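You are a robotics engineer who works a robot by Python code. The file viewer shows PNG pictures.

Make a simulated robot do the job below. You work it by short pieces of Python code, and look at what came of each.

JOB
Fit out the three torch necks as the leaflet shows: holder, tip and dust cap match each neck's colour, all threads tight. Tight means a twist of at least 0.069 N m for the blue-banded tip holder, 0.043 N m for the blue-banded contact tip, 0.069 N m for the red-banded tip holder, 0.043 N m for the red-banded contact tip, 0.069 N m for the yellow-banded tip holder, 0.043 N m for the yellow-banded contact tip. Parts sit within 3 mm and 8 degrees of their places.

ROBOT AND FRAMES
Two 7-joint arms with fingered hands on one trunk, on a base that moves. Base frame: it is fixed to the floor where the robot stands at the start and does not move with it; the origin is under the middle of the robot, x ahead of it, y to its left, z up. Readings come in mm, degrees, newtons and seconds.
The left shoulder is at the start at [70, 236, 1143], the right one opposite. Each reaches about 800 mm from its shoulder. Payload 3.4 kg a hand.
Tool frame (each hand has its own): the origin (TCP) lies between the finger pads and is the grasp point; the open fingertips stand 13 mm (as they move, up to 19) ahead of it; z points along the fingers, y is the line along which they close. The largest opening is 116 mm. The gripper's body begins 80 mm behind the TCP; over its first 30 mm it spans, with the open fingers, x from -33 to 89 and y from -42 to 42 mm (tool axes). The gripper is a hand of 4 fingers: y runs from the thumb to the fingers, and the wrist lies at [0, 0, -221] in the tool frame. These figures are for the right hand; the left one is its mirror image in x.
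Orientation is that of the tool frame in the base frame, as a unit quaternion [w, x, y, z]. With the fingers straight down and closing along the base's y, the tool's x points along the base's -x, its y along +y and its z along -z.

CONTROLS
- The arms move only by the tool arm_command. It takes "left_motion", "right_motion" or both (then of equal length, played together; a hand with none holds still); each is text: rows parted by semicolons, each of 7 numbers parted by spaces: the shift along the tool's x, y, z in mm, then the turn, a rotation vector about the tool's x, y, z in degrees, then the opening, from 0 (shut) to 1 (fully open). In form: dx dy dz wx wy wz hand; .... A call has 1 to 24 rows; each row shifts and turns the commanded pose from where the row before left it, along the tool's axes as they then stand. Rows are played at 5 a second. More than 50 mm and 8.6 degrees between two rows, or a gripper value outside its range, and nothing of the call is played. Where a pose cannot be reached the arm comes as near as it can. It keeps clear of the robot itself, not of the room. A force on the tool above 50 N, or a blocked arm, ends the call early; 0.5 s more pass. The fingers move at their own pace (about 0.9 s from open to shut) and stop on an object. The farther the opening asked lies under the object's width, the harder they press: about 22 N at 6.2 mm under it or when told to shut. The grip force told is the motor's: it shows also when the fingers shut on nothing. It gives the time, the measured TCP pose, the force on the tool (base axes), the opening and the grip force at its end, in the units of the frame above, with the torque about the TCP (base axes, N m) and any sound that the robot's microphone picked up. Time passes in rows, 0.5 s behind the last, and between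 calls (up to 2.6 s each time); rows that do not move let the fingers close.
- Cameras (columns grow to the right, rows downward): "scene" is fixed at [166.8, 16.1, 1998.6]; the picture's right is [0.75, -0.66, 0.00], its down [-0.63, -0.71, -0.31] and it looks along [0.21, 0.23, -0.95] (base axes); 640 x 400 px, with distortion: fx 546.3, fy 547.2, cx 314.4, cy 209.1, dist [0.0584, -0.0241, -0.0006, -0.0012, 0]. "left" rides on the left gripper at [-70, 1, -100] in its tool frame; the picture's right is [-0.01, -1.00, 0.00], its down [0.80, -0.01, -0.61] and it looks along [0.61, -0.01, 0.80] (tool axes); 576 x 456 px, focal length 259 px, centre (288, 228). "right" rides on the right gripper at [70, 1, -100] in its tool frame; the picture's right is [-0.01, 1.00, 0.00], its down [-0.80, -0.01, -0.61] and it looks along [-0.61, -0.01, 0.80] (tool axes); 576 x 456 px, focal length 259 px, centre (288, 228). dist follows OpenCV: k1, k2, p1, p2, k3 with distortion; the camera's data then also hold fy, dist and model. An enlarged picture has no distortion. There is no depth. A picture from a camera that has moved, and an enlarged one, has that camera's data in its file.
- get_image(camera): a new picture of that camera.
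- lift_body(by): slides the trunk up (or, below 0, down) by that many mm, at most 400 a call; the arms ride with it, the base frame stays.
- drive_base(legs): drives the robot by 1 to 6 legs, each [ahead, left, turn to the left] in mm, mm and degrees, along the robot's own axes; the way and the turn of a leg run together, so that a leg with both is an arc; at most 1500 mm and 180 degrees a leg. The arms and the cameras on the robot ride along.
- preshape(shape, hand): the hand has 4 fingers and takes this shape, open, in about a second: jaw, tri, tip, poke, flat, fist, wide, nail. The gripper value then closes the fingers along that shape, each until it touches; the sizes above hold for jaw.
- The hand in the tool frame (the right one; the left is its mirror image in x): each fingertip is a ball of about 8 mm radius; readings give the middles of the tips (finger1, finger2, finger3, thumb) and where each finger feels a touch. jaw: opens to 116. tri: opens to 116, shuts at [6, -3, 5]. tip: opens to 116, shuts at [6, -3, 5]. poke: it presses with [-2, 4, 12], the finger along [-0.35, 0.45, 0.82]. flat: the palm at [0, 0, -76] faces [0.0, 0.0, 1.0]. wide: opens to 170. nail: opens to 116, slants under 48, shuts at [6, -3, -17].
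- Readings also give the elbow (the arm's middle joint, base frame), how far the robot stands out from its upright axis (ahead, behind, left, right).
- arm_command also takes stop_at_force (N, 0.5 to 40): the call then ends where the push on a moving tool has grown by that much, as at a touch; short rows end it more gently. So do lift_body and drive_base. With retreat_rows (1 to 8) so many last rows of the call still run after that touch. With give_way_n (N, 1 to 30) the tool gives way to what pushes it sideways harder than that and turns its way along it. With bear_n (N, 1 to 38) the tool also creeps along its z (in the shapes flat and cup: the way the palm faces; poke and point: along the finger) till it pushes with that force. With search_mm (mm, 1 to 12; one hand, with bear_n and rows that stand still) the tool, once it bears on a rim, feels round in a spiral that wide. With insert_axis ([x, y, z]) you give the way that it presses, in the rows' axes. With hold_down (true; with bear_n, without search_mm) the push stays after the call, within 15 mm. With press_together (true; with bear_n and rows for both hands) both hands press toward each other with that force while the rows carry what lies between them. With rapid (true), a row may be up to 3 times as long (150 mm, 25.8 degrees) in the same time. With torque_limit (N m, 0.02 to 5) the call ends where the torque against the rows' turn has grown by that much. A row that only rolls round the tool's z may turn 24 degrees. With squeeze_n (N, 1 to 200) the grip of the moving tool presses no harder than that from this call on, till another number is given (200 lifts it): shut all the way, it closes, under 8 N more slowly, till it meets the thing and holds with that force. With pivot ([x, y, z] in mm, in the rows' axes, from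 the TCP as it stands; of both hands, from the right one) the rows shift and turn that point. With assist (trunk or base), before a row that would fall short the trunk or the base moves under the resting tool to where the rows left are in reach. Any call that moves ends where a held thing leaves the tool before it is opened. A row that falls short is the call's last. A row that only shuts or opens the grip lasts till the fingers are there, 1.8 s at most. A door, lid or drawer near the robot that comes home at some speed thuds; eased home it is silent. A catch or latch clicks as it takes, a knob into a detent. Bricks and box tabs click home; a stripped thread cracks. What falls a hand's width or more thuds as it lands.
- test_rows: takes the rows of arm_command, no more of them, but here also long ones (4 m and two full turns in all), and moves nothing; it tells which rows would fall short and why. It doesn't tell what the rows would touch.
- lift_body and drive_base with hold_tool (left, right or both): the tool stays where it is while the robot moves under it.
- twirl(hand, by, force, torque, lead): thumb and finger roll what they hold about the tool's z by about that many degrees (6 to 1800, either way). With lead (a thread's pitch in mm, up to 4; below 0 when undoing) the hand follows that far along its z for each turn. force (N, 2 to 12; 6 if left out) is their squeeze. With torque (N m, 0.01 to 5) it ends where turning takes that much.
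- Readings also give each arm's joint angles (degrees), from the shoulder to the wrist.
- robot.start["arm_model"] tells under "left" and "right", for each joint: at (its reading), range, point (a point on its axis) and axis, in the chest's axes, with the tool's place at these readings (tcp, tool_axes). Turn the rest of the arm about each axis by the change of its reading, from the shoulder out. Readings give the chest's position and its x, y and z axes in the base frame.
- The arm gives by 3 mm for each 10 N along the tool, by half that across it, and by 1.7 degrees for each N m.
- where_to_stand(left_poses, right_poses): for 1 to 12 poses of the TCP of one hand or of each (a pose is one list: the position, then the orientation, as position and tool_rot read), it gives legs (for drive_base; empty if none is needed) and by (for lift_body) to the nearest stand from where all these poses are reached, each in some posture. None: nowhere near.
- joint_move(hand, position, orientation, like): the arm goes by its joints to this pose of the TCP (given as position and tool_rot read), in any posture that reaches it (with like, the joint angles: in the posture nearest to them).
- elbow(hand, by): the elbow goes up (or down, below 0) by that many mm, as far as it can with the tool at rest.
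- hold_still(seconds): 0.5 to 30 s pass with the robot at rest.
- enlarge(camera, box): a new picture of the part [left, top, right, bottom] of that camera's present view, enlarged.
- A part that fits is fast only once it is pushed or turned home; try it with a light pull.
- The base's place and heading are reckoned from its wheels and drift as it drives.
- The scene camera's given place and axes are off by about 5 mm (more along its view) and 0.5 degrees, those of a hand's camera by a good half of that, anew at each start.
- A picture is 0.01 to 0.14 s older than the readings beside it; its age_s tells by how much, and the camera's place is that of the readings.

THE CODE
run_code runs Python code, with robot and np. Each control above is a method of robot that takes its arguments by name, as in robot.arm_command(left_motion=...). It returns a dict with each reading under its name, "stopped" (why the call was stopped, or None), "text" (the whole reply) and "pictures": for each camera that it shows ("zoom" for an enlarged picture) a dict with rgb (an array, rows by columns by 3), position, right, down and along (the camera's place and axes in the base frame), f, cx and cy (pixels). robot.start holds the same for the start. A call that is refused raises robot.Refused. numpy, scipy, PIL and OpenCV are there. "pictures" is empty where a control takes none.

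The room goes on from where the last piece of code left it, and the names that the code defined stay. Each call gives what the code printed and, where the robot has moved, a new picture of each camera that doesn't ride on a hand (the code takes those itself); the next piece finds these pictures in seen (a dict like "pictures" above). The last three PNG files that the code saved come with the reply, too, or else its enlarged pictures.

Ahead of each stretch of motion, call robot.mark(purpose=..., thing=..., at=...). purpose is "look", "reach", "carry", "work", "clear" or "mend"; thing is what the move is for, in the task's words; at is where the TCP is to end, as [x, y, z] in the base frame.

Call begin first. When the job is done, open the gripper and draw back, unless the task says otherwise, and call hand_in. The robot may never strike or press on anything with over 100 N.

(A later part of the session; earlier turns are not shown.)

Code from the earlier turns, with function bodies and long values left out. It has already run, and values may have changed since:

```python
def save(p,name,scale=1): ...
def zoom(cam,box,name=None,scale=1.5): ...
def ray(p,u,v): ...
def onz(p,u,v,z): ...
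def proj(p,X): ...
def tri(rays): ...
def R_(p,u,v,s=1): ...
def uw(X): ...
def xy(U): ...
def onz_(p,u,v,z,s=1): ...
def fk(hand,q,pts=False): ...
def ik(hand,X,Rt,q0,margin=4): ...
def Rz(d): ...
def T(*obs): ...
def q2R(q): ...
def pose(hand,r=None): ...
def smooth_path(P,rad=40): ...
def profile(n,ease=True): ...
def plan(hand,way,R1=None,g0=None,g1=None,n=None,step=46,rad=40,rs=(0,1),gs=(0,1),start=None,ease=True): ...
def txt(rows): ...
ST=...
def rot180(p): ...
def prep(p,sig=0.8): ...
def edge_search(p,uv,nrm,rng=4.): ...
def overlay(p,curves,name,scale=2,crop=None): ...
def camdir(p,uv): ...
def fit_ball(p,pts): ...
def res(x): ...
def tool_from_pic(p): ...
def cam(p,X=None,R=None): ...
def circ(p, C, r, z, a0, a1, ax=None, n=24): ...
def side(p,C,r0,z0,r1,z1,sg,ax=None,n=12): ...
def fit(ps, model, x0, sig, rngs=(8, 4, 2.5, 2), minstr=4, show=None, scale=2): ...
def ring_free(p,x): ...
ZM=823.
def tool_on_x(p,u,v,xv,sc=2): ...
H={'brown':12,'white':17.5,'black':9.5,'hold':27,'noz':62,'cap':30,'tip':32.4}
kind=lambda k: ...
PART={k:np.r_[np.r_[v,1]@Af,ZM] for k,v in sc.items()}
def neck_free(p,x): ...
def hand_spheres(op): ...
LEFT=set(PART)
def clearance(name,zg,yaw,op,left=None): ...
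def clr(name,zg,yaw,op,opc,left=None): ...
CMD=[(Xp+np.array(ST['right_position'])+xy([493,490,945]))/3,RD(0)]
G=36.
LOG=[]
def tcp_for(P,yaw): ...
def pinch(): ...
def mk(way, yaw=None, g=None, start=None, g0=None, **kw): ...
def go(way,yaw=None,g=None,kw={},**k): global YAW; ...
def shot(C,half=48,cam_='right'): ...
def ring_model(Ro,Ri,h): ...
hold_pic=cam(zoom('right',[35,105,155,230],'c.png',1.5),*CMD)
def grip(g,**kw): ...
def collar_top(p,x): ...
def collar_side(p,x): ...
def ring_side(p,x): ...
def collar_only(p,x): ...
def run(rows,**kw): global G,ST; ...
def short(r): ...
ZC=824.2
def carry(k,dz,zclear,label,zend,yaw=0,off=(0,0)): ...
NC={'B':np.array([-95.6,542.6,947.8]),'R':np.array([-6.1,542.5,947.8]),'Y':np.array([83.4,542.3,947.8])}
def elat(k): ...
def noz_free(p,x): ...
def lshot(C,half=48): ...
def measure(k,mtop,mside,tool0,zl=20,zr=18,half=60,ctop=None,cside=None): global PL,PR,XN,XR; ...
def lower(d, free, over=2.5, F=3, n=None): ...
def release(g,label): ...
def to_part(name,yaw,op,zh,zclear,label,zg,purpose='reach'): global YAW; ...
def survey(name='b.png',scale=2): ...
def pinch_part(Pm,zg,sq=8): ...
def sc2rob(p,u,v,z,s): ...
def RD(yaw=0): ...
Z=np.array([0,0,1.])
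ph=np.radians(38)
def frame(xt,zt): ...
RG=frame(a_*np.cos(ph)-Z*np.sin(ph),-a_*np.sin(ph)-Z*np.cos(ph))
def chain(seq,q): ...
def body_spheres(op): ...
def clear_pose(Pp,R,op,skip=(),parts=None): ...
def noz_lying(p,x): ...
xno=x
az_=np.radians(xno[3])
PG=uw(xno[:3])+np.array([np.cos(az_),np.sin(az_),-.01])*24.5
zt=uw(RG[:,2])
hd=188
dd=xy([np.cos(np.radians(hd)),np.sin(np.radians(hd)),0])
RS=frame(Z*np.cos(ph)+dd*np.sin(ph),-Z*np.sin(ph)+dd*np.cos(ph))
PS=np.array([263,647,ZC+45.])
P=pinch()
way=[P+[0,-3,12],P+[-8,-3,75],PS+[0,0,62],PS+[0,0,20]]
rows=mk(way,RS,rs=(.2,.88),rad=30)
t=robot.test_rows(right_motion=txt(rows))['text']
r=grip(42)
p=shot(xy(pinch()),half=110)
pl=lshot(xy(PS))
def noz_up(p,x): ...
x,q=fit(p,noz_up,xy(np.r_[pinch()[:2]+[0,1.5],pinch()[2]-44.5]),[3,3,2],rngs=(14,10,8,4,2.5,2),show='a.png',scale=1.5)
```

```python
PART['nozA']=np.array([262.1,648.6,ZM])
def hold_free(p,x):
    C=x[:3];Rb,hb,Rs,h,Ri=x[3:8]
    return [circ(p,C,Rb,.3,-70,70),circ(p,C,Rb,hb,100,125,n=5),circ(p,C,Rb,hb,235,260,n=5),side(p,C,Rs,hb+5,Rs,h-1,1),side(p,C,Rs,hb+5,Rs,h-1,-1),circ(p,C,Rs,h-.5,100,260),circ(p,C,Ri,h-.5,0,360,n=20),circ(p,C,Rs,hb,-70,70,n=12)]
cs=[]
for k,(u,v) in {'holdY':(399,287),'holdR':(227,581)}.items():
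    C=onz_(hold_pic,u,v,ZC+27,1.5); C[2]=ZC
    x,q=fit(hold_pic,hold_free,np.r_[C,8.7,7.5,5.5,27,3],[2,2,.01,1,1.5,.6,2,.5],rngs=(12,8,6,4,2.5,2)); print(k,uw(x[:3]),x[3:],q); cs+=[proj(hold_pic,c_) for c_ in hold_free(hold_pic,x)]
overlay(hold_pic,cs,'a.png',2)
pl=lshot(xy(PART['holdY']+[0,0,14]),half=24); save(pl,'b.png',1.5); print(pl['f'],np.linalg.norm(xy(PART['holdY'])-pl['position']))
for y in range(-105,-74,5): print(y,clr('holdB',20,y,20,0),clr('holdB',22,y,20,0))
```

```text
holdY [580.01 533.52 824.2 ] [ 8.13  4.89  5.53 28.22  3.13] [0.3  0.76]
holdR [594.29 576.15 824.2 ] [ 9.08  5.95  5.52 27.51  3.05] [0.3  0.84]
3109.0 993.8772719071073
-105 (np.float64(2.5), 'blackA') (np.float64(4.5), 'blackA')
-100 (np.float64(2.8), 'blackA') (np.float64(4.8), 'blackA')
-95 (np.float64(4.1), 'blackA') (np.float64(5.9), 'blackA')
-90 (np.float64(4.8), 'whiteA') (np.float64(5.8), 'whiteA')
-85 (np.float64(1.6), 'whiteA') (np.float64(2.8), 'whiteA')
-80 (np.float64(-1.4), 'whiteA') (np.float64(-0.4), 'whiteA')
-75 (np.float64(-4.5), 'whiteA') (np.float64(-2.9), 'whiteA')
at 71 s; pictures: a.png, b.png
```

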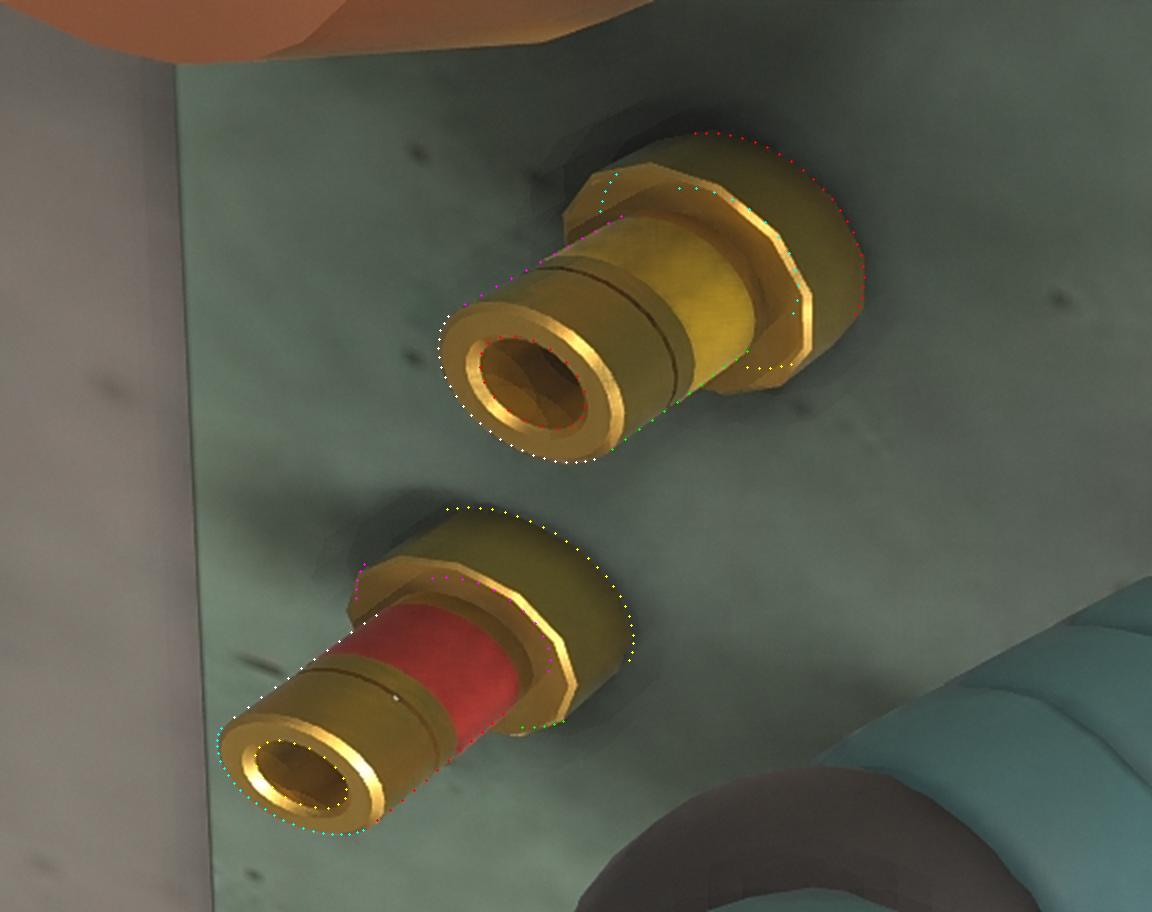

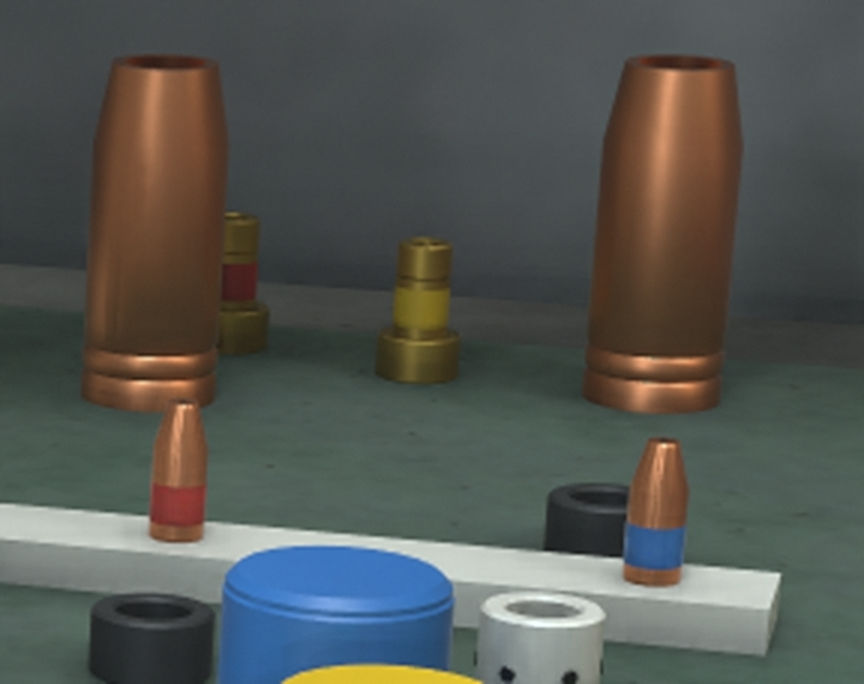

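```python
H['hold']=27.8
def hold_top(p,x,ax=None):
    C=x[:3]
    return [circ(p,C,8.35,.3,-70,70,ax),side(p,C,5.5,10,5.5,27,1,ax),side(p,C,5.5,10,5.5,27,-1,ax),circ(p,C,5.5,27.3,100,260,ax),circ(p,C,3.1,27.3,0,360,ax,n=20),side(p,C,8.4,1,8.4,8,1,ax,n=6),side(p,C,8.4,1,8.4,8,-1,ax,n=6)]
P=np.r_[PART['holdB'][:2]+[.3,.5],ZC]; P0=pinch(); zt=uw(RS[:,2])
robot.mark(purpose='reach',thing='blue-banded tip holder',at=list(tcp_for(P+[0,0,20.5],-91)))
way=[P0-zt*40+[0,0,8],np.array([335,615,945.]),P+[0,0,105],P+[0,0,62]]
rows=mk(way,-91,rs=(.2,.8),rad=30)
for w in rows[5:]: w[6]=21/116
t=robot.test_rows(right_motion=txt(rows))['text']; print(len(rows),t[:100]); assert t.startswith('every')
run(rows); YAW=-91
pw=survey('b.png')
p=shot(xy(P+[0,0,14]))
x,q=fit(p,hold_top,xy(P),[3,3,.7],rngs=(20,14,8,4,2.5,2),show='a.png',scale=1.5); print(uw(x),q)
```

```text
13 every row is in reach
right fingertips at the last pose, as now bent (base frame): [[655.0, 201.0, 8
t74.0 pinch [321.44 574.85 886.2 ] read-cmd [-0.2 -0.4  1.6] rot [-0.2 -0.2 -0.1] F [-0.4 -0.3  0.6] T [-0.02 -0.02 -0.04] w 21.0 gf 0.1 q7 42.1 []
[320.79 576.83 824.47] [0.37 0.89]
at 74 s; pictures: scene, b.png, a.png
```

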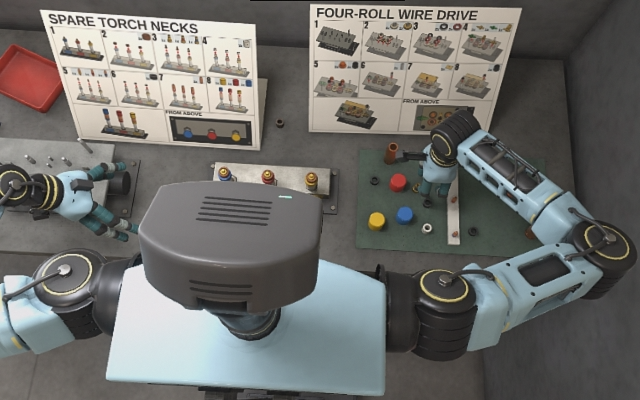

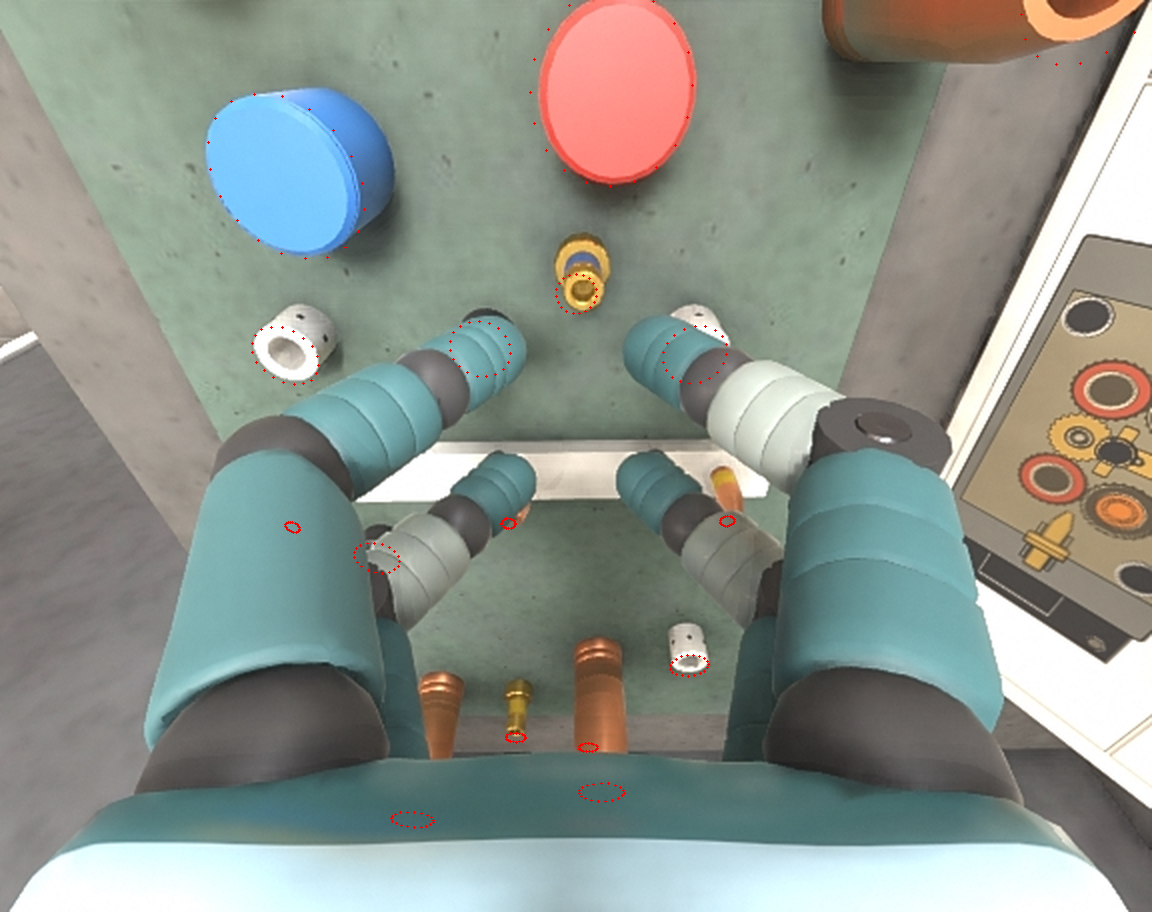

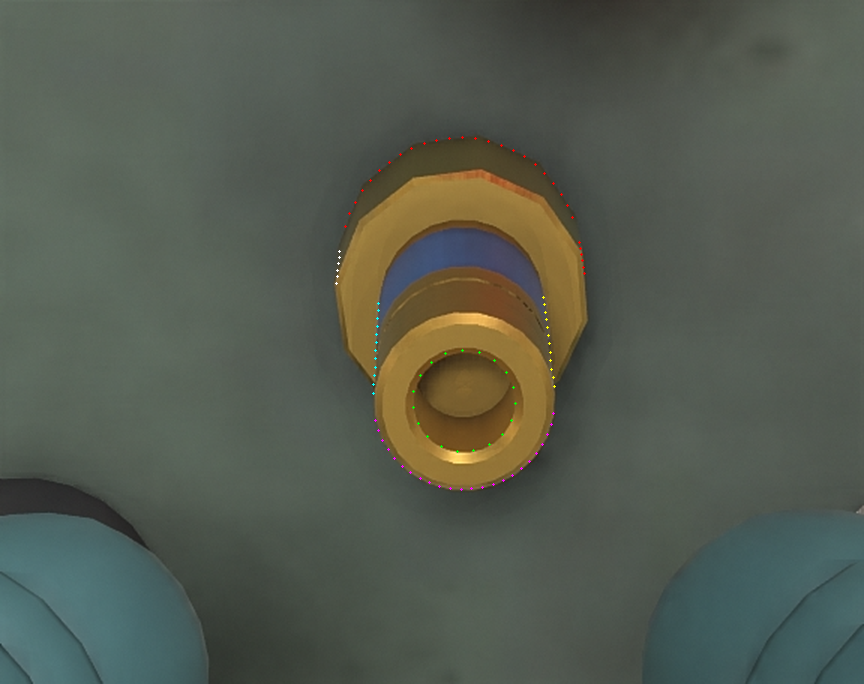

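```python
def pinch_part(Pm,zg,sq=8):
    P0=pinch(); T_=np.r_[Pm[:2],Pm[2]+zg]; dz=P0[2]-T_[2]
    rows=mk([np.r_[Pm[:2],P0[2]-.4*dz],T_],n=max(4,int(np.ceil(dz/14))),rad=8)
    rows+=[np.r_[np.zeros(6),G/116],np.zeros(7),np.zeros(7)]
    r=run(rows,squeeze_n=sq); print('   tips',r['right_fingertips']); return r
Pm=uw(x)
r=pinch_part(Pm,20.5,12)
def hold_held(p,x):
    C=x[:3]; ax=CMD[1]@np.array([np.sin(np.radians(x[3])),np.sin(np.radians(x[4])),-1]) if len(x)>3 else None
    return [circ(p,C,8.35,.3,-70,70,ax),circ(p,C,8.1,8.5,-60,60,ax),circ(p,C,5.5,27.3,130,230,ax,n=14),circ(p,C,3.1,27.3,0,360,ax,n=20),circ(p,C,5.5,8.5,-50,50,ax,n=10)]
p=shot(xy(Pm+[0,0,14]))
x,q=fit(p,hold_held,np.r_[xy(Pm),0,0],[2,2,1,2,2],rngs=(14,8,4,2.5,2),show='a.png',scale=1.5); print(uw(x[:3]),x[3:],q,CMD[1].T@(x[:3]-CMD[0]))
```

```text
t76.9 pinch [320.79 576.83 844.97] read-cmd [-0.9 -1.   1.8] rot [-0.1 -0.1  0.1] F [-0.4 -1.2  1.3] T [-0.06  0.01  0.  ] w 5.0 gf 9.2 q7 41.4 ['right_mean force: [0.07, -0.03, 0.03]', 'right_touch: [[16.4, 4.4, 4.4], -, -, [16.2, -5.2, 3.5]]']
   tips [[18.6, 9.2, 3.0], [-19.9, 3.9, 5.0], [-19.2, -7.9, 3.9], [18.9, -10.4, 3.0]]
[319.86 577.91 824.86] [-2.77 -0.76] [1.44 0.26] [19.95  1.07 25.11]
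at 77 s; pictures: scene, a.png
```

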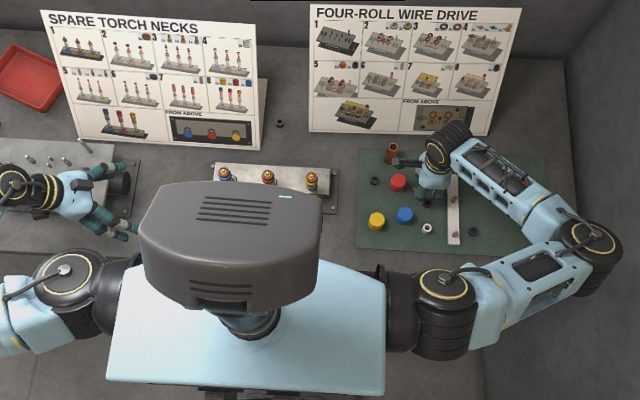

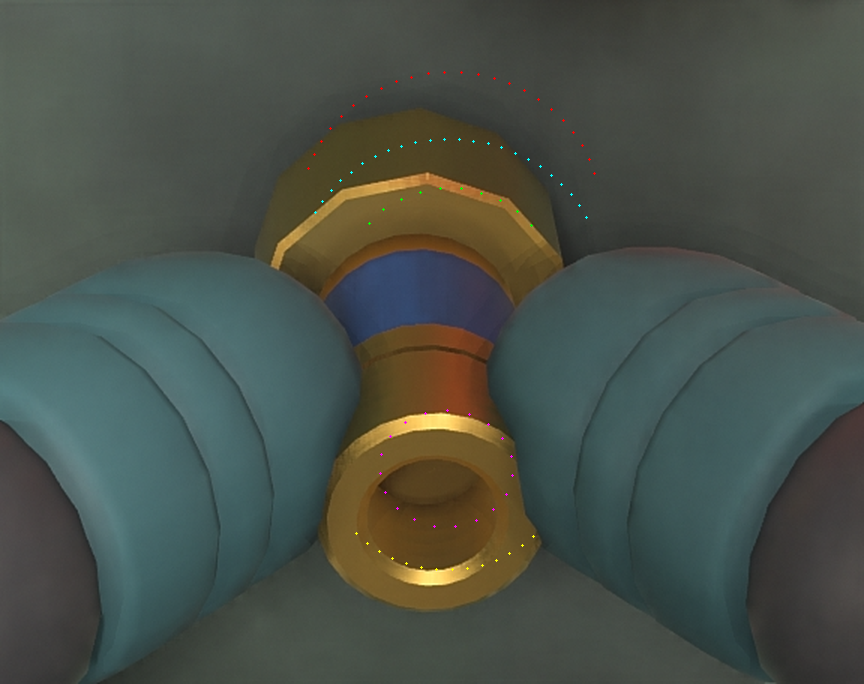

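```python
p=shot(xy(Pm+[0,0,14]))
x,q=fit(p,hold_held,np.r_[CMD[0]+CMD[1]@[17,-1,25],-3,2],[2,2,1,3,3],rngs=(20,14,8,4,2.5,2),show='a.png',scale=1.5); print(uw(x[:3]),x[3:],q,CMD[1].T@(x[:3]-CMD[0]))
save(robot.get_image(camera='right')['pictures']['right'],'b.png',1.5)
save(lshot(xy(Pm+[0,0,14]),half=24),'c.png',1.5)
tt=[l['right_touch'] for l in LOG if 'right_touch' in l]
for t_ in tt: print(t_)
```

```text
[321.56 575.72 824.74] [-4.32  2.36] [0.57 0.71] [18.22 -1.09 25.23]
[None, [-19.7, 26.1, 14.4], [-20.0, -25.7, 14.4], None]
[[18.2, 10.7, 4.2], None, None, [19.0, -10.2, 4.9]]
[[18.5, 11.0, 5.1], None, None, [19.1, -10.2, 5.6]]
[[18.1, 10.7, 5.3], None, None, [18.5, -9.2, 4.1]]
[[18.1, 10.9, 4.8], None, None, [18.7, -10.3, 3.9]]
[[17.8, 11.4, 4.1], None, None, [18.4, -9.8, 4.0]]
[[17.9, 17.6, 10.2], None, None, None]
[[18.5, 11.5, 4.4], None, None, [18.3, -10.3, 3.8]]
[[18.9, 10.2, 4.0], None, None, [18.6, -9.8, 3.1]]
[[18.1, 10.6, 3.8], None, None, [18.2, -9.8, 3.6]]
[[19.3, 10.4, 4.6], None, None, [18.4, -10.2, 4.1]]
[[18.4, 15.2, 3.8], None, None, [17.7, -9.9, 4.2]]
[[18.6, 16.0, 3.9], None, None, [17.2, -10.2, 4.4]]
[[18.1, 16.3, 3.9], None, None, [17.7, -11.4, 4.4]]
[[16.4, 4.4, 4.4], None, None, [16.2, -5.2, 3.5]]
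at 77 s; pictures: a.png, b.png, c.png
```

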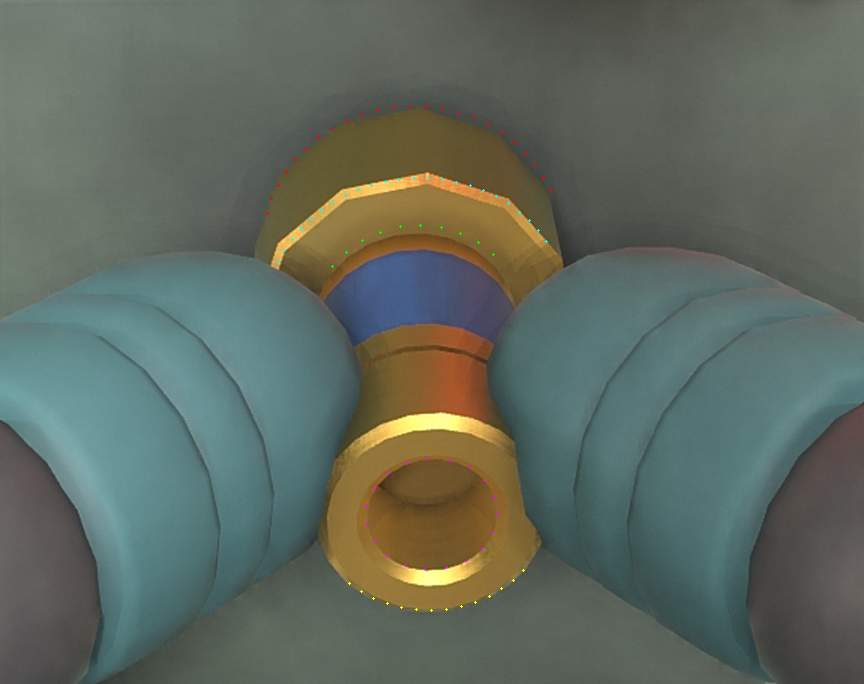

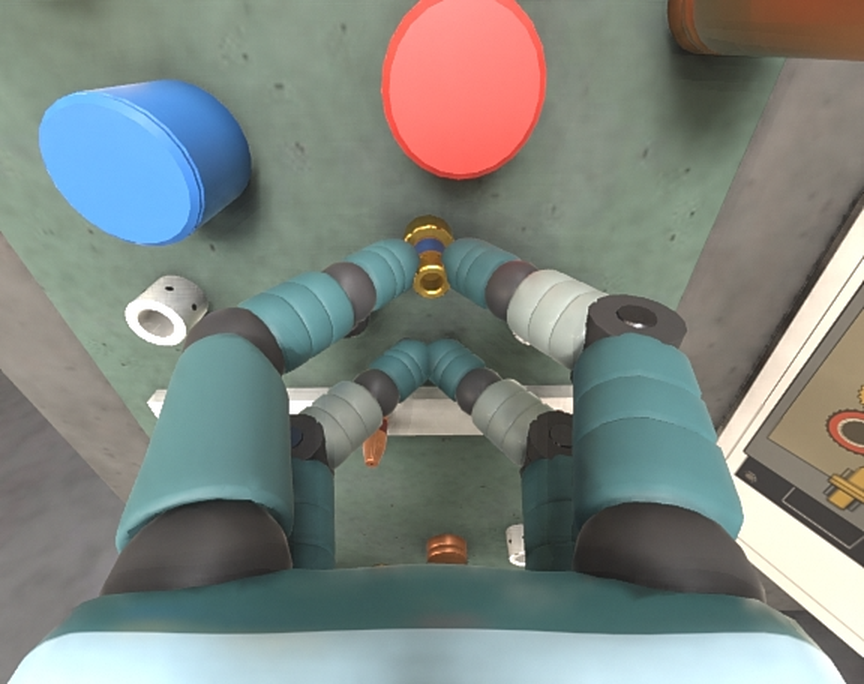

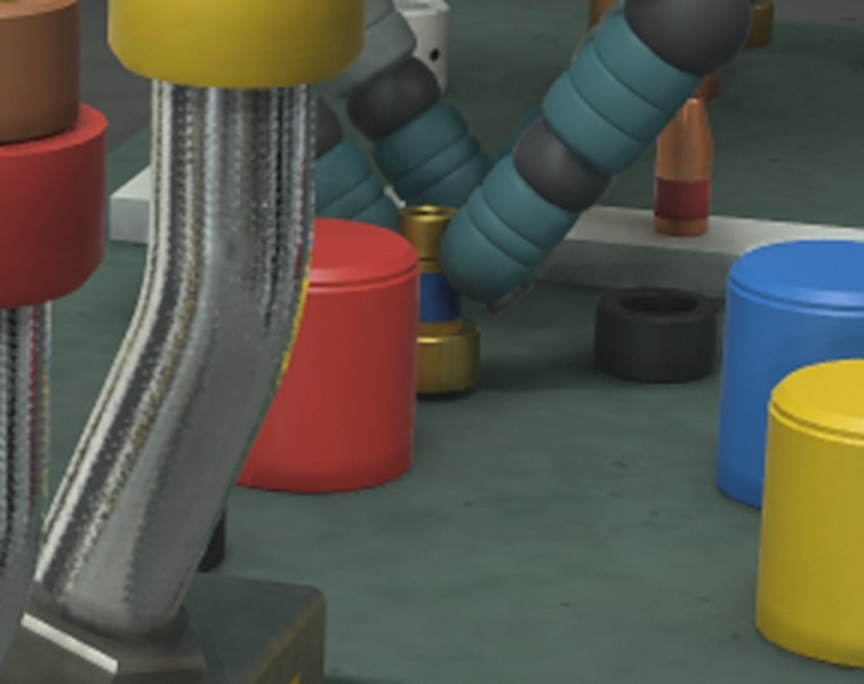

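```python
robot.mark(purpose='mend',thing='blue-banded tip holder, cocked in the pinch',at=list(CMD[0]))
r=grip(19)
p=shot(xy(Pm+[0,0,14]))
x,q=fit(p,hold_top,CMD[0]+CMD[1]@[18,-1,25.3],[2,2,1],rngs=(20,14,8,4,2.5,2),show='a.png',scale=1.5); print(uw(x[:3]),q,CMD[1].T@(x[:3]-CMD[0]),r['right_fingertips'])
pf=shot(xy(pinch()),half=110)
tp=np.array(r['right_fingertips'])
cs=[]
for sx in (19,-19):
  for sy in (1,-1):
    y_=sy*(abs(tp[0,1])+abs(tp[3,1]))/2 if sx>0 else sy*(abs(tp[1,1])+abs(tp[2,1]))/2
    C=CMD[0]+CMD[1]@[sx,y_,tp[:,2].mean()]; cs.append(proj(pf,circ(dict(position=C+np.array([1.,0,0])),C,8,0,0,360,ax=C-pf['position'],n=40)))
overlay(pf,cs,'b.png',2)
```

```text
t77.8 pinch [320.79 576.83 844.97] read-cmd [-0.8 -1.1  1.9] rot [-0.1 -0.1  0.1] F [ 0.6 -0.1  0. ] T [ 0.02 -0.01  0.01] w 19.0 gf 0.1 q7 41.4 ['right_mean force: [0.08, 0.17, -0.05]']
[321.09 576.29 824.57] [0.03 0.05] [18.69 -0.54 25.4 ] [[19.4, 16.6, 4.5], [-19.1, 17.9, 5.1], [-18.8, -16.7, 3.3], [19.0, -16.2, 4.7]]
at 78 s; pictures: scene, a.png, b.png
```

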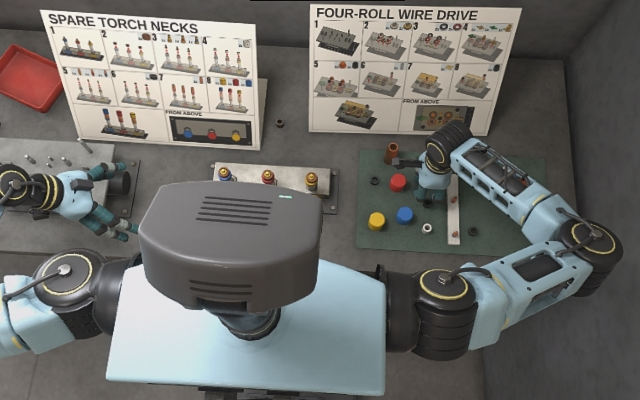

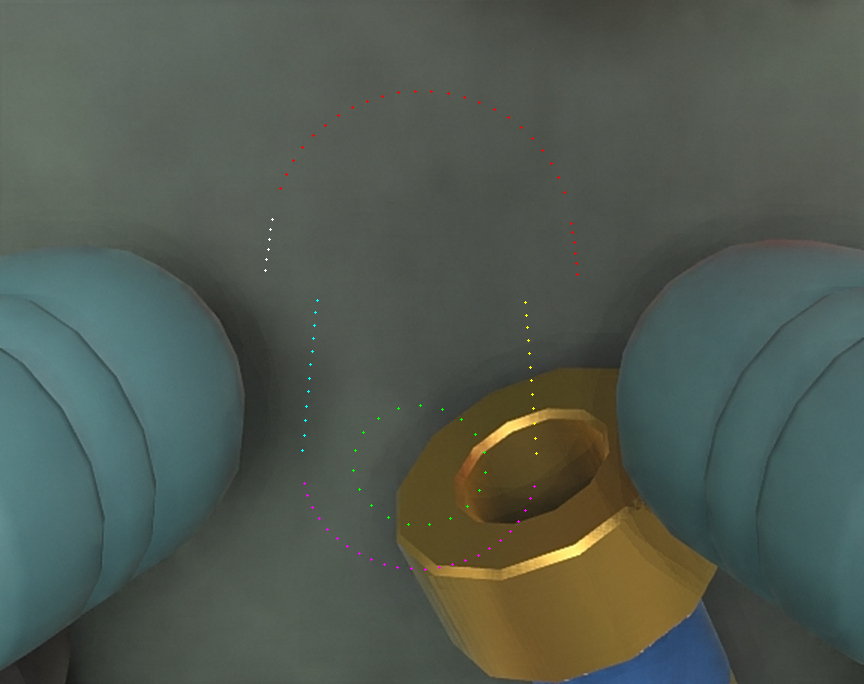

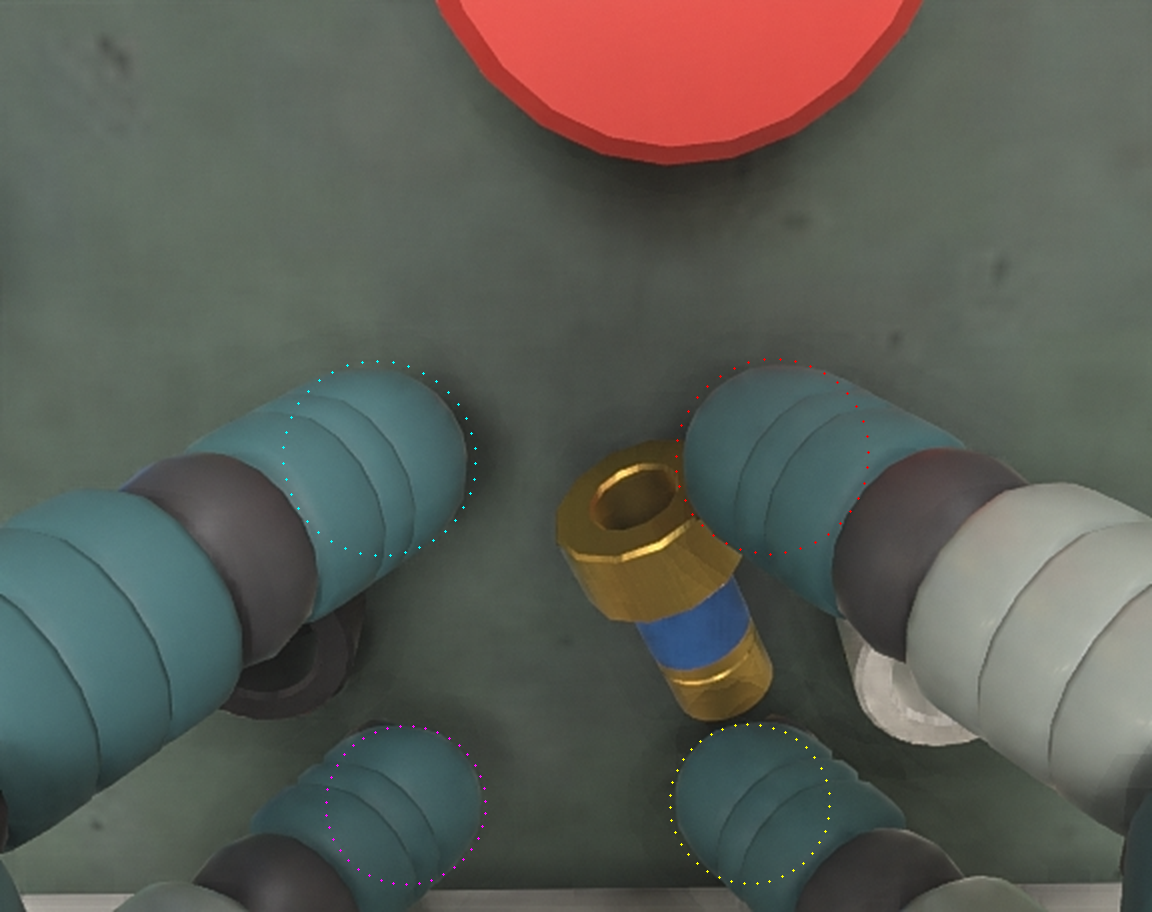

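```python
def hold_lying(p,x):
    C=x[:3]; az_,el=np.radians(x[3:5]); ax=xy([np.cos(az_)*np.cos(el),np.sin(az_)*np.cos(el),np.sin(el)])
    return [circ(p,C,8.2,0,0,360,ax,n=30),circ(p,C,3.9,0.3,0,360,ax,n=20),side(p,C,5.5,14,5.5,27,1,ax),side(p,C,5.5,14,5.5,27,-1,ax),circ(p,C,5.4,27.5,-70,70,ax),circ(p,C,8.35,8.3,-70,70,ax),side(p,C,8.4,1,8.4,8,1,ax,n=6),side(p,C,8.4,1,8.4,8,-1,ax,n=6)]
c0=onz_(pf,637,497,ZC+9.6,2); c1=onz_(pf,722,675,ZC+5.5,2); v=uw(c1-c0); print(uw(c0),v,np.linalg.norm(v))
pb=shot(c0+(c1-c0)*.4)
x,q=fit(pb,hold_lying,np.r_[c0,np.degrees(np.arctan2(v[1],v[0])),-8],[2,2,1,4,3],rngs=(20,14,8,4,2.5,2),show='c.png',scale=1.5); print(uw(x[:3]),x[3:],q); XLY=x
PART['holdR'][:2]=[594.0,575.6]; PART['holdY'][:2]=[579.9,533.1]
print([(y,clr('holdR',20.5,y,21,0)) for y in (-75,-65,-55)])
P=np.r_[PART['holdR'][:2]+[.3,.5],ZC]; P0=pinch()
robot.mark(purpose='reach',thing='red-banded tip holder',at=list(tcp_for(P+[0,0,20.5],-65)))
way=[np.r_[P0[:2],945],np.r_[P[:2],955],P+[0,0,55]]
rows=mk(way,-65,rs=(.2,.7),rad=45); t=robot.test_rows(right_motion=txt(rows))['text']; assert t.startswith('every')
go(way,-65,rs=(.2,.7),rad=45)
pw=survey('b.png',1.5)
p=shot(xy(P+[0,0,14]))
x,q=fit(p,hold_top,xy(P),[3,3,.7],rngs=(20,14,8,4,2.5,2),show='a.png',scale=1.5); print(uw(x),q)
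```

```text
[330.59 582.39 833.8 ] [23.71  9.43 -4.1 ] 25.842838253761293
[330.69 582.07 834.03] [ 22.08 -10.61] [0.44 0.84]
[(-75, (np.float64(9.6), 'holdY')), (-65, (np.float64(13.9), 'holdY')), (-55, (np.float64(13.2), 'nozB'))]
t81.3 pinch [594.3 576.1 879.2] read-cmd [-1.1  0.1  1.8] rot [-0.3 -0.2  0.1] F [ 0.6  0.1 -0.8] T [ 0.   -0.04  0.01] w 19.7 gf 0.1 q7 -36.4 []
[593.5  575.02 823.95] [0.35 0.85]
at 81 s; pictures: scene, c.png, b.png, a.png
```

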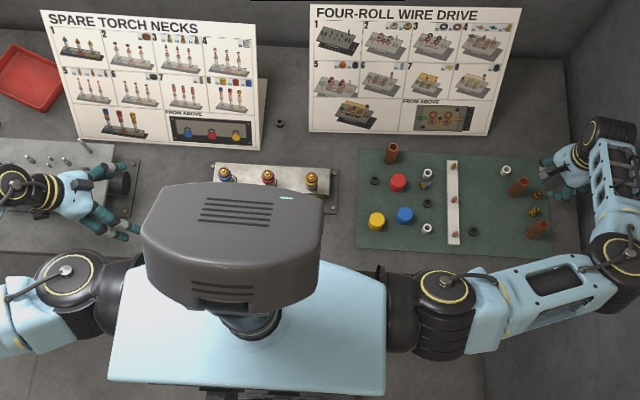

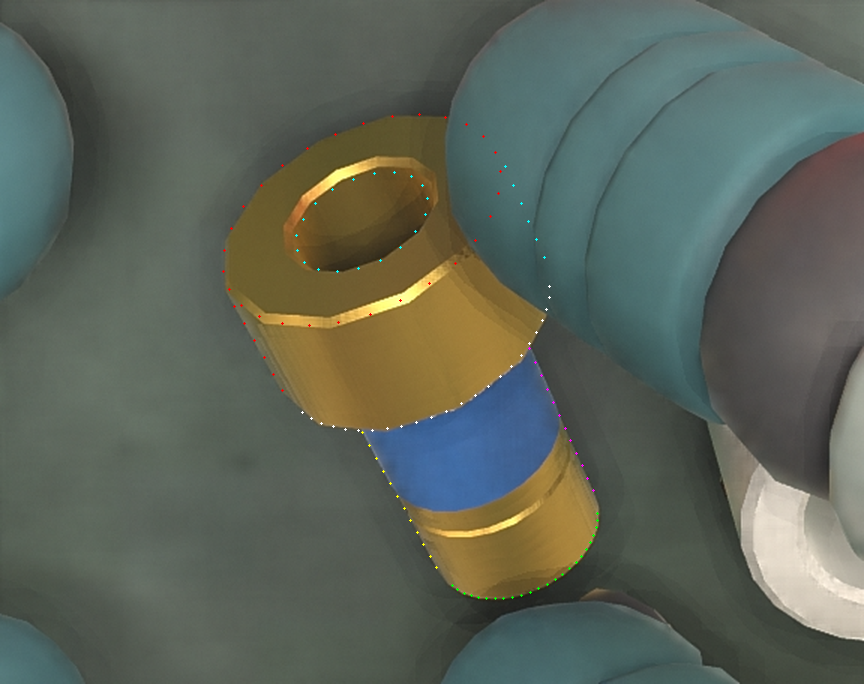

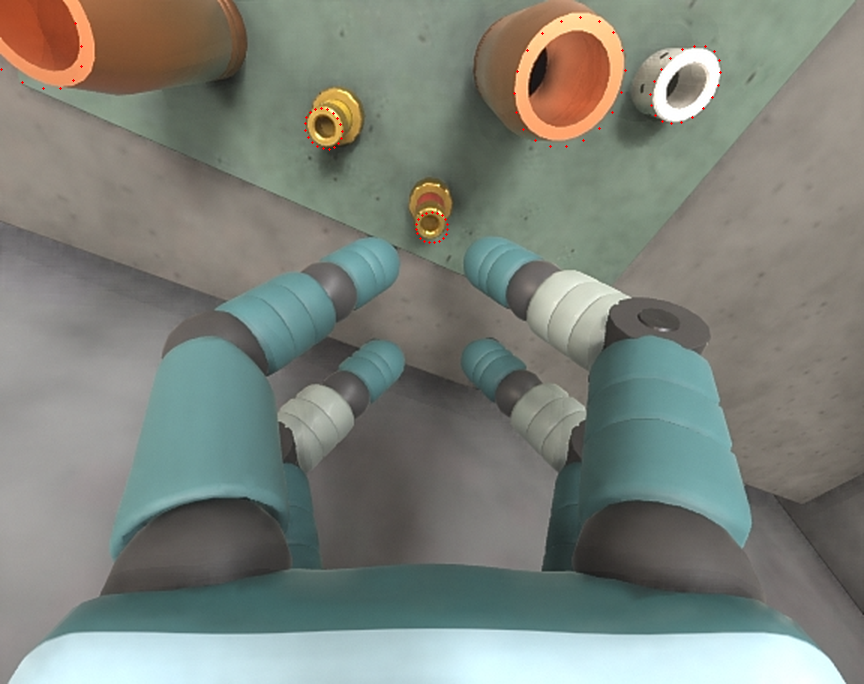

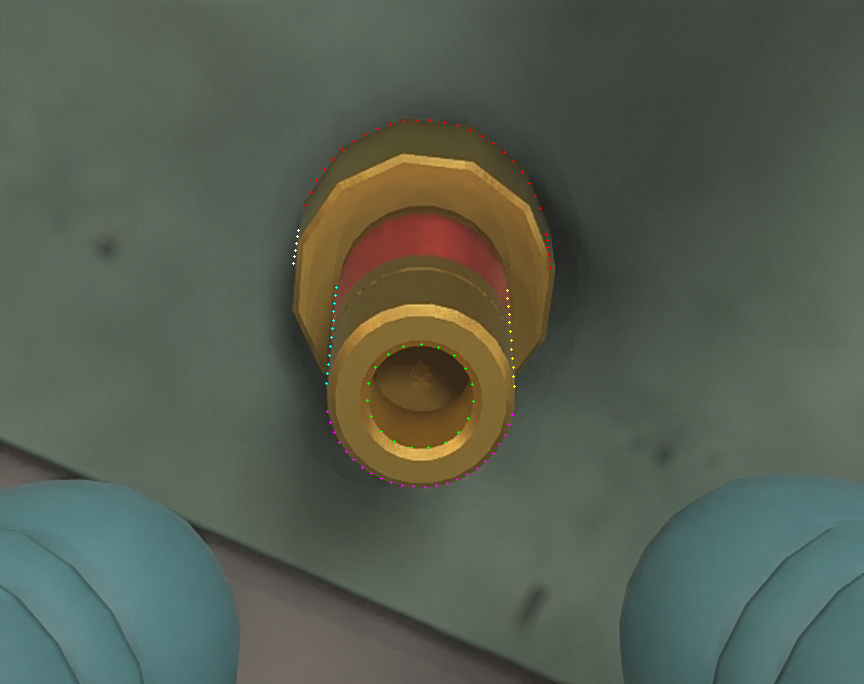

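```python
def descend(Pm,zg):
    P0=pinch(); T_=np.r_[Pm[:2],Pm[2]+zg]; dz=P0[2]-T_[2]
    return go([np.r_[Pm[:2],P0[2]-.4*dz],T_],n=max(4,int(np.ceil(dz/14))),rad=8)
Pm=uw(x); descend(Pm,19.5)
p=shot(xy(Pm+[0,0,14]))
x,q=fit(p,hold_top,xy(Pm),[2,2,1],rngs=(14,8,4,2.5,2),show='a.png',scale=1.5); print(uw(x[:3]),q,CMD[1].T@(x[:3]-CMD[0]),ST['right_fingertips'])
```

```text
t82.6 pinch [593.5  575.02 843.45] read-cmd [-1.1  1.5 -0.2] rot [-0.3 -0.1  0.1] F [-0.7  0.3  0.4] T [0.   0.01 0.  ] w 19.7 gf 0.1 q7 -38.3 []
[593.92 574.35 824.16] [0.31 0.81] [18.91 -0.79 24.28] [[19.4, 16.6, 4.5], [-19.1, 17.9, 5.1], [-18.3, -18.5, 4.5], [19.0, -16.2, 4.7]]
at 83 s; pictures: scene, a.png
```

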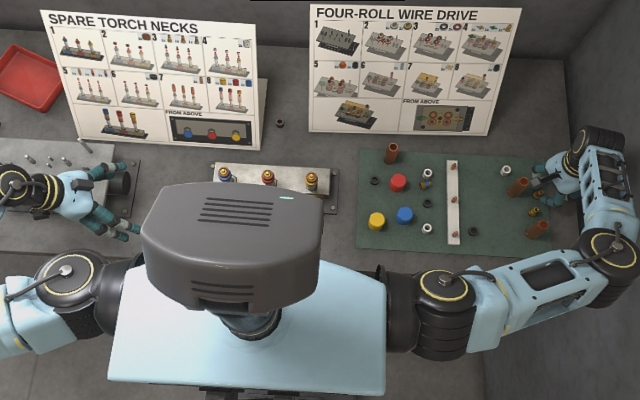

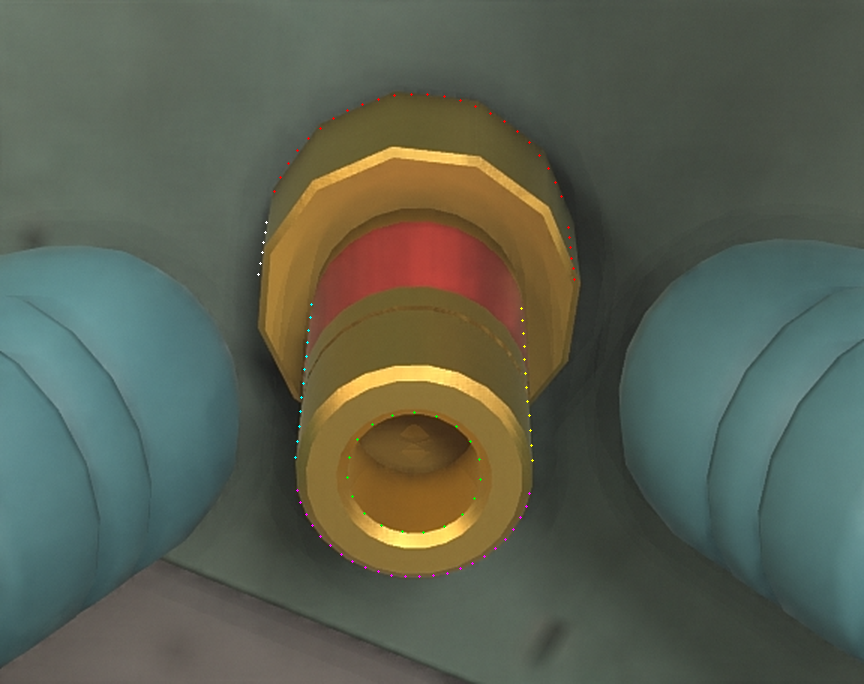

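```python
def close_on(tx,sq,n=2):
    rows=[np.r_[tx[0],tx[1],0,0,0,0,G/116],np.r_[np.zeros(6),G/116]] if np.hypot(*tx[:2])>.25 else []
    rows+=[np.zeros(7)]*(n+1)
    r=run(rows,squeeze_n=sq); print('   tips',r['right_fingertips']); return r
t_=CMD[1].T@(x[:3]-CMD[0])-[19,0,0]
r=close_on(t_,4)
def hold_held(p,x):
    C=x[:3]; ax=CMD[1]@np.array([np.sin(np.radians(x[3])),np.sin(np.radians(x[4])),-1]) if len(x)>3 else None
    return [circ(p,C,8.35,.3,-65,65,ax),circ(p,C,8.2,8.4,-55,55,ax),circ(p,C,5.5,27.3,125,235,ax,n=16),circ(p,C,3.1,27.3,0,360,ax,n=20),circ(p,C,5.0,27.8,-50,50,ax,n=10)]
p=shot(xy(Pm+[0,0,14]))
x,q=fit(p,hold_held,np.r_[CMD[0]+CMD[1]@[19,0,24.3],0,0],[2,2,1,3,3],rngs=(14,8,4,2.5,2),show='a.png',scale=1.5); print(uw(x[:3]),x[3:],q,CMD[1].T@(x[:3]-CMD[0]))
```

```text
t84.4 pinch [593.92 574.35 843.45] read-cmd [-1.4  2.3 -0.2] rot [-0.3 -0.2  0.1] F [0.  0.4 0.7] T [0.01 0.01 0.  ] w 6.4 gf 3.9 q7 -38.2 ['right_mean force: [-0.09, 0.35, 0.16]', 'right_touch: [[19.2, 4.6, 4.0], -, -, [18.3, -5.6, 3.8]]']
   tips [[18.7, 10.5, 4.5], [-18.7, 5.6, 3.5], [-19.0, -7.0, 4.0], [19.1, -12.1, 4.0]]
[593.92 573.33 824.5 ] [-0.91 -0.35] [0.27 0.83] [19.43 -0.92 23.95]
at 84 s; pictures: scene, a.png
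```

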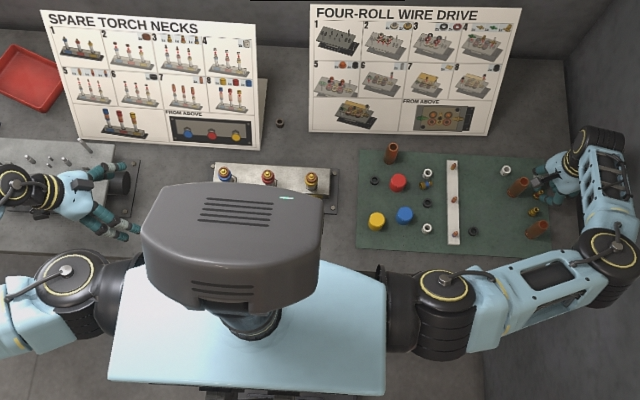

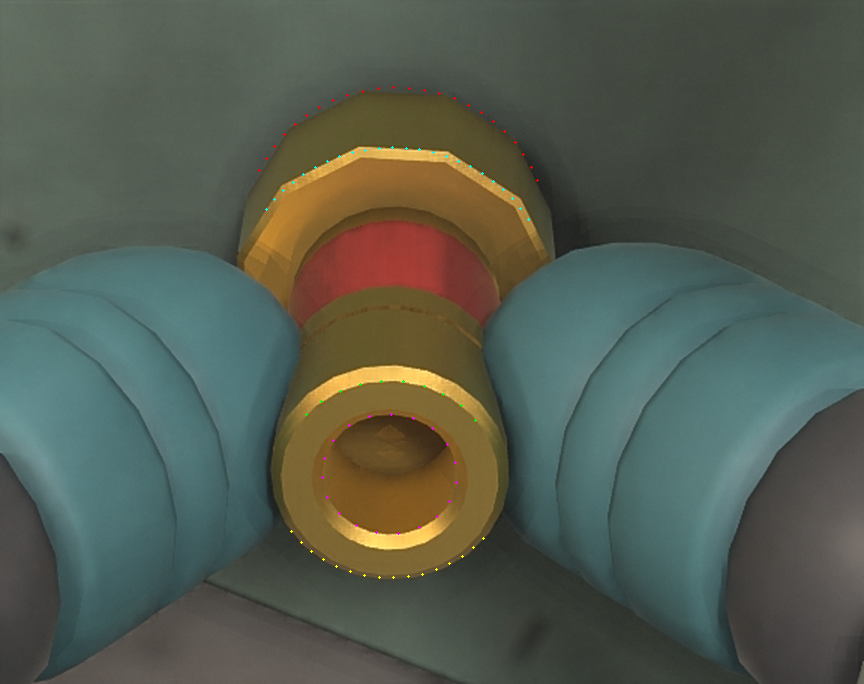

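```python
LEFT.discard('holdR')
def carry(k,dz,zclear,label,zend,yaw=0,off=(0,0),drop=34):
    N=NC[k]; P=pinch()
    robot.mark(purpose='carry',thing=label,at=list(tcp_for(N+[0,0,zend],yaw)))
    E=N+[off[0],off[1],dz]; zt=max(zclear,E[2]+drop)
    way=[np.r_[P[:2],max(ZC+140,P[2]+95)],np.r_[max(170,min(P[0]-40,260)),(P[1]+2*N[1])/3,zclear],np.r_[E[:2],zt+8],E]
    rows=mk(way,yaw,rs=(.2,.8),rad=40); t=robot.test_rows(right_motion=txt(rows))['text']
    if not t.startswith('every'): print(t); raise Exception('reach')
    return go(way,yaw,rs=(.2,.8),rad=40)
def hold_side(p,x):
    C=x[:3]
    return [side(p,C,8.35,.8,8.35,7.8,1,n=8),side(p,C,8.35,.8,8.35,7.8,-1,n=8),circ(p,C,8.1,0,-70,70,n=16)]
def hold_held3(p,x): return hold_held(p,np.r_[x[:3],TILT])
carry('R',43,1015,'red-banded tip holder to the red neck',31,off=(-.6,.2)); print(ST['right_fingertips'])
p=shot(xy(pinch()))
x,q=fit(p,hold_held,np.r_[CMD[0]+CMD[1]@[19.4,-.9,24],0,0],[2,2,1,3,3],rngs=(14,8,4,2.5,2),show='c.png',scale=1.5); print(x[3:],q,CMD[1].T@(x[:3]-CMD[0])); TILT=x[3:]
d=measure('R',hold_held3,hold_side,CMD[1].T@(x[:3]-CMD[0]),zl=22,zr=24)
```

```text
t89.5 pinch [ -5.1 542.4 990.8] read-cmd [-0.6  0.2  0.7] rot [ 0.2 -0.1  0.2] F [ 1.  -0.6 -0.7] T [0.   0.01 0.  ] w 5.9 gf 4.0 q7 -7.0 ['right_touch: [[19.1, 3.8, 5.4], -, -, [17.6, -6.1, 4.5]]']
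[[18.7, 10.5, 4.5], [-18.7, 5.6, 3.5], [-19.0, -7.0, 4.0], [19.1, -12.1, 4.0]]
[-0.96  1.69] [0.32 0.91] [19.35 -1.5  24.07]
neck [ -5.5  541.8  947.99] [0.29 0.88] | part in tool [19.41 -1.5  24.  ] [0.35 0.88] | right d [ 1.9   0.2  23.81] lat -0.44 | left lat -0.38 dz 25.05 [0.38 0.9 ] [0.15 0.75] | fused [ 1.89 -0.04 24.82]
at 90 s; pictures: scene, c.png, a.png, b.png
```

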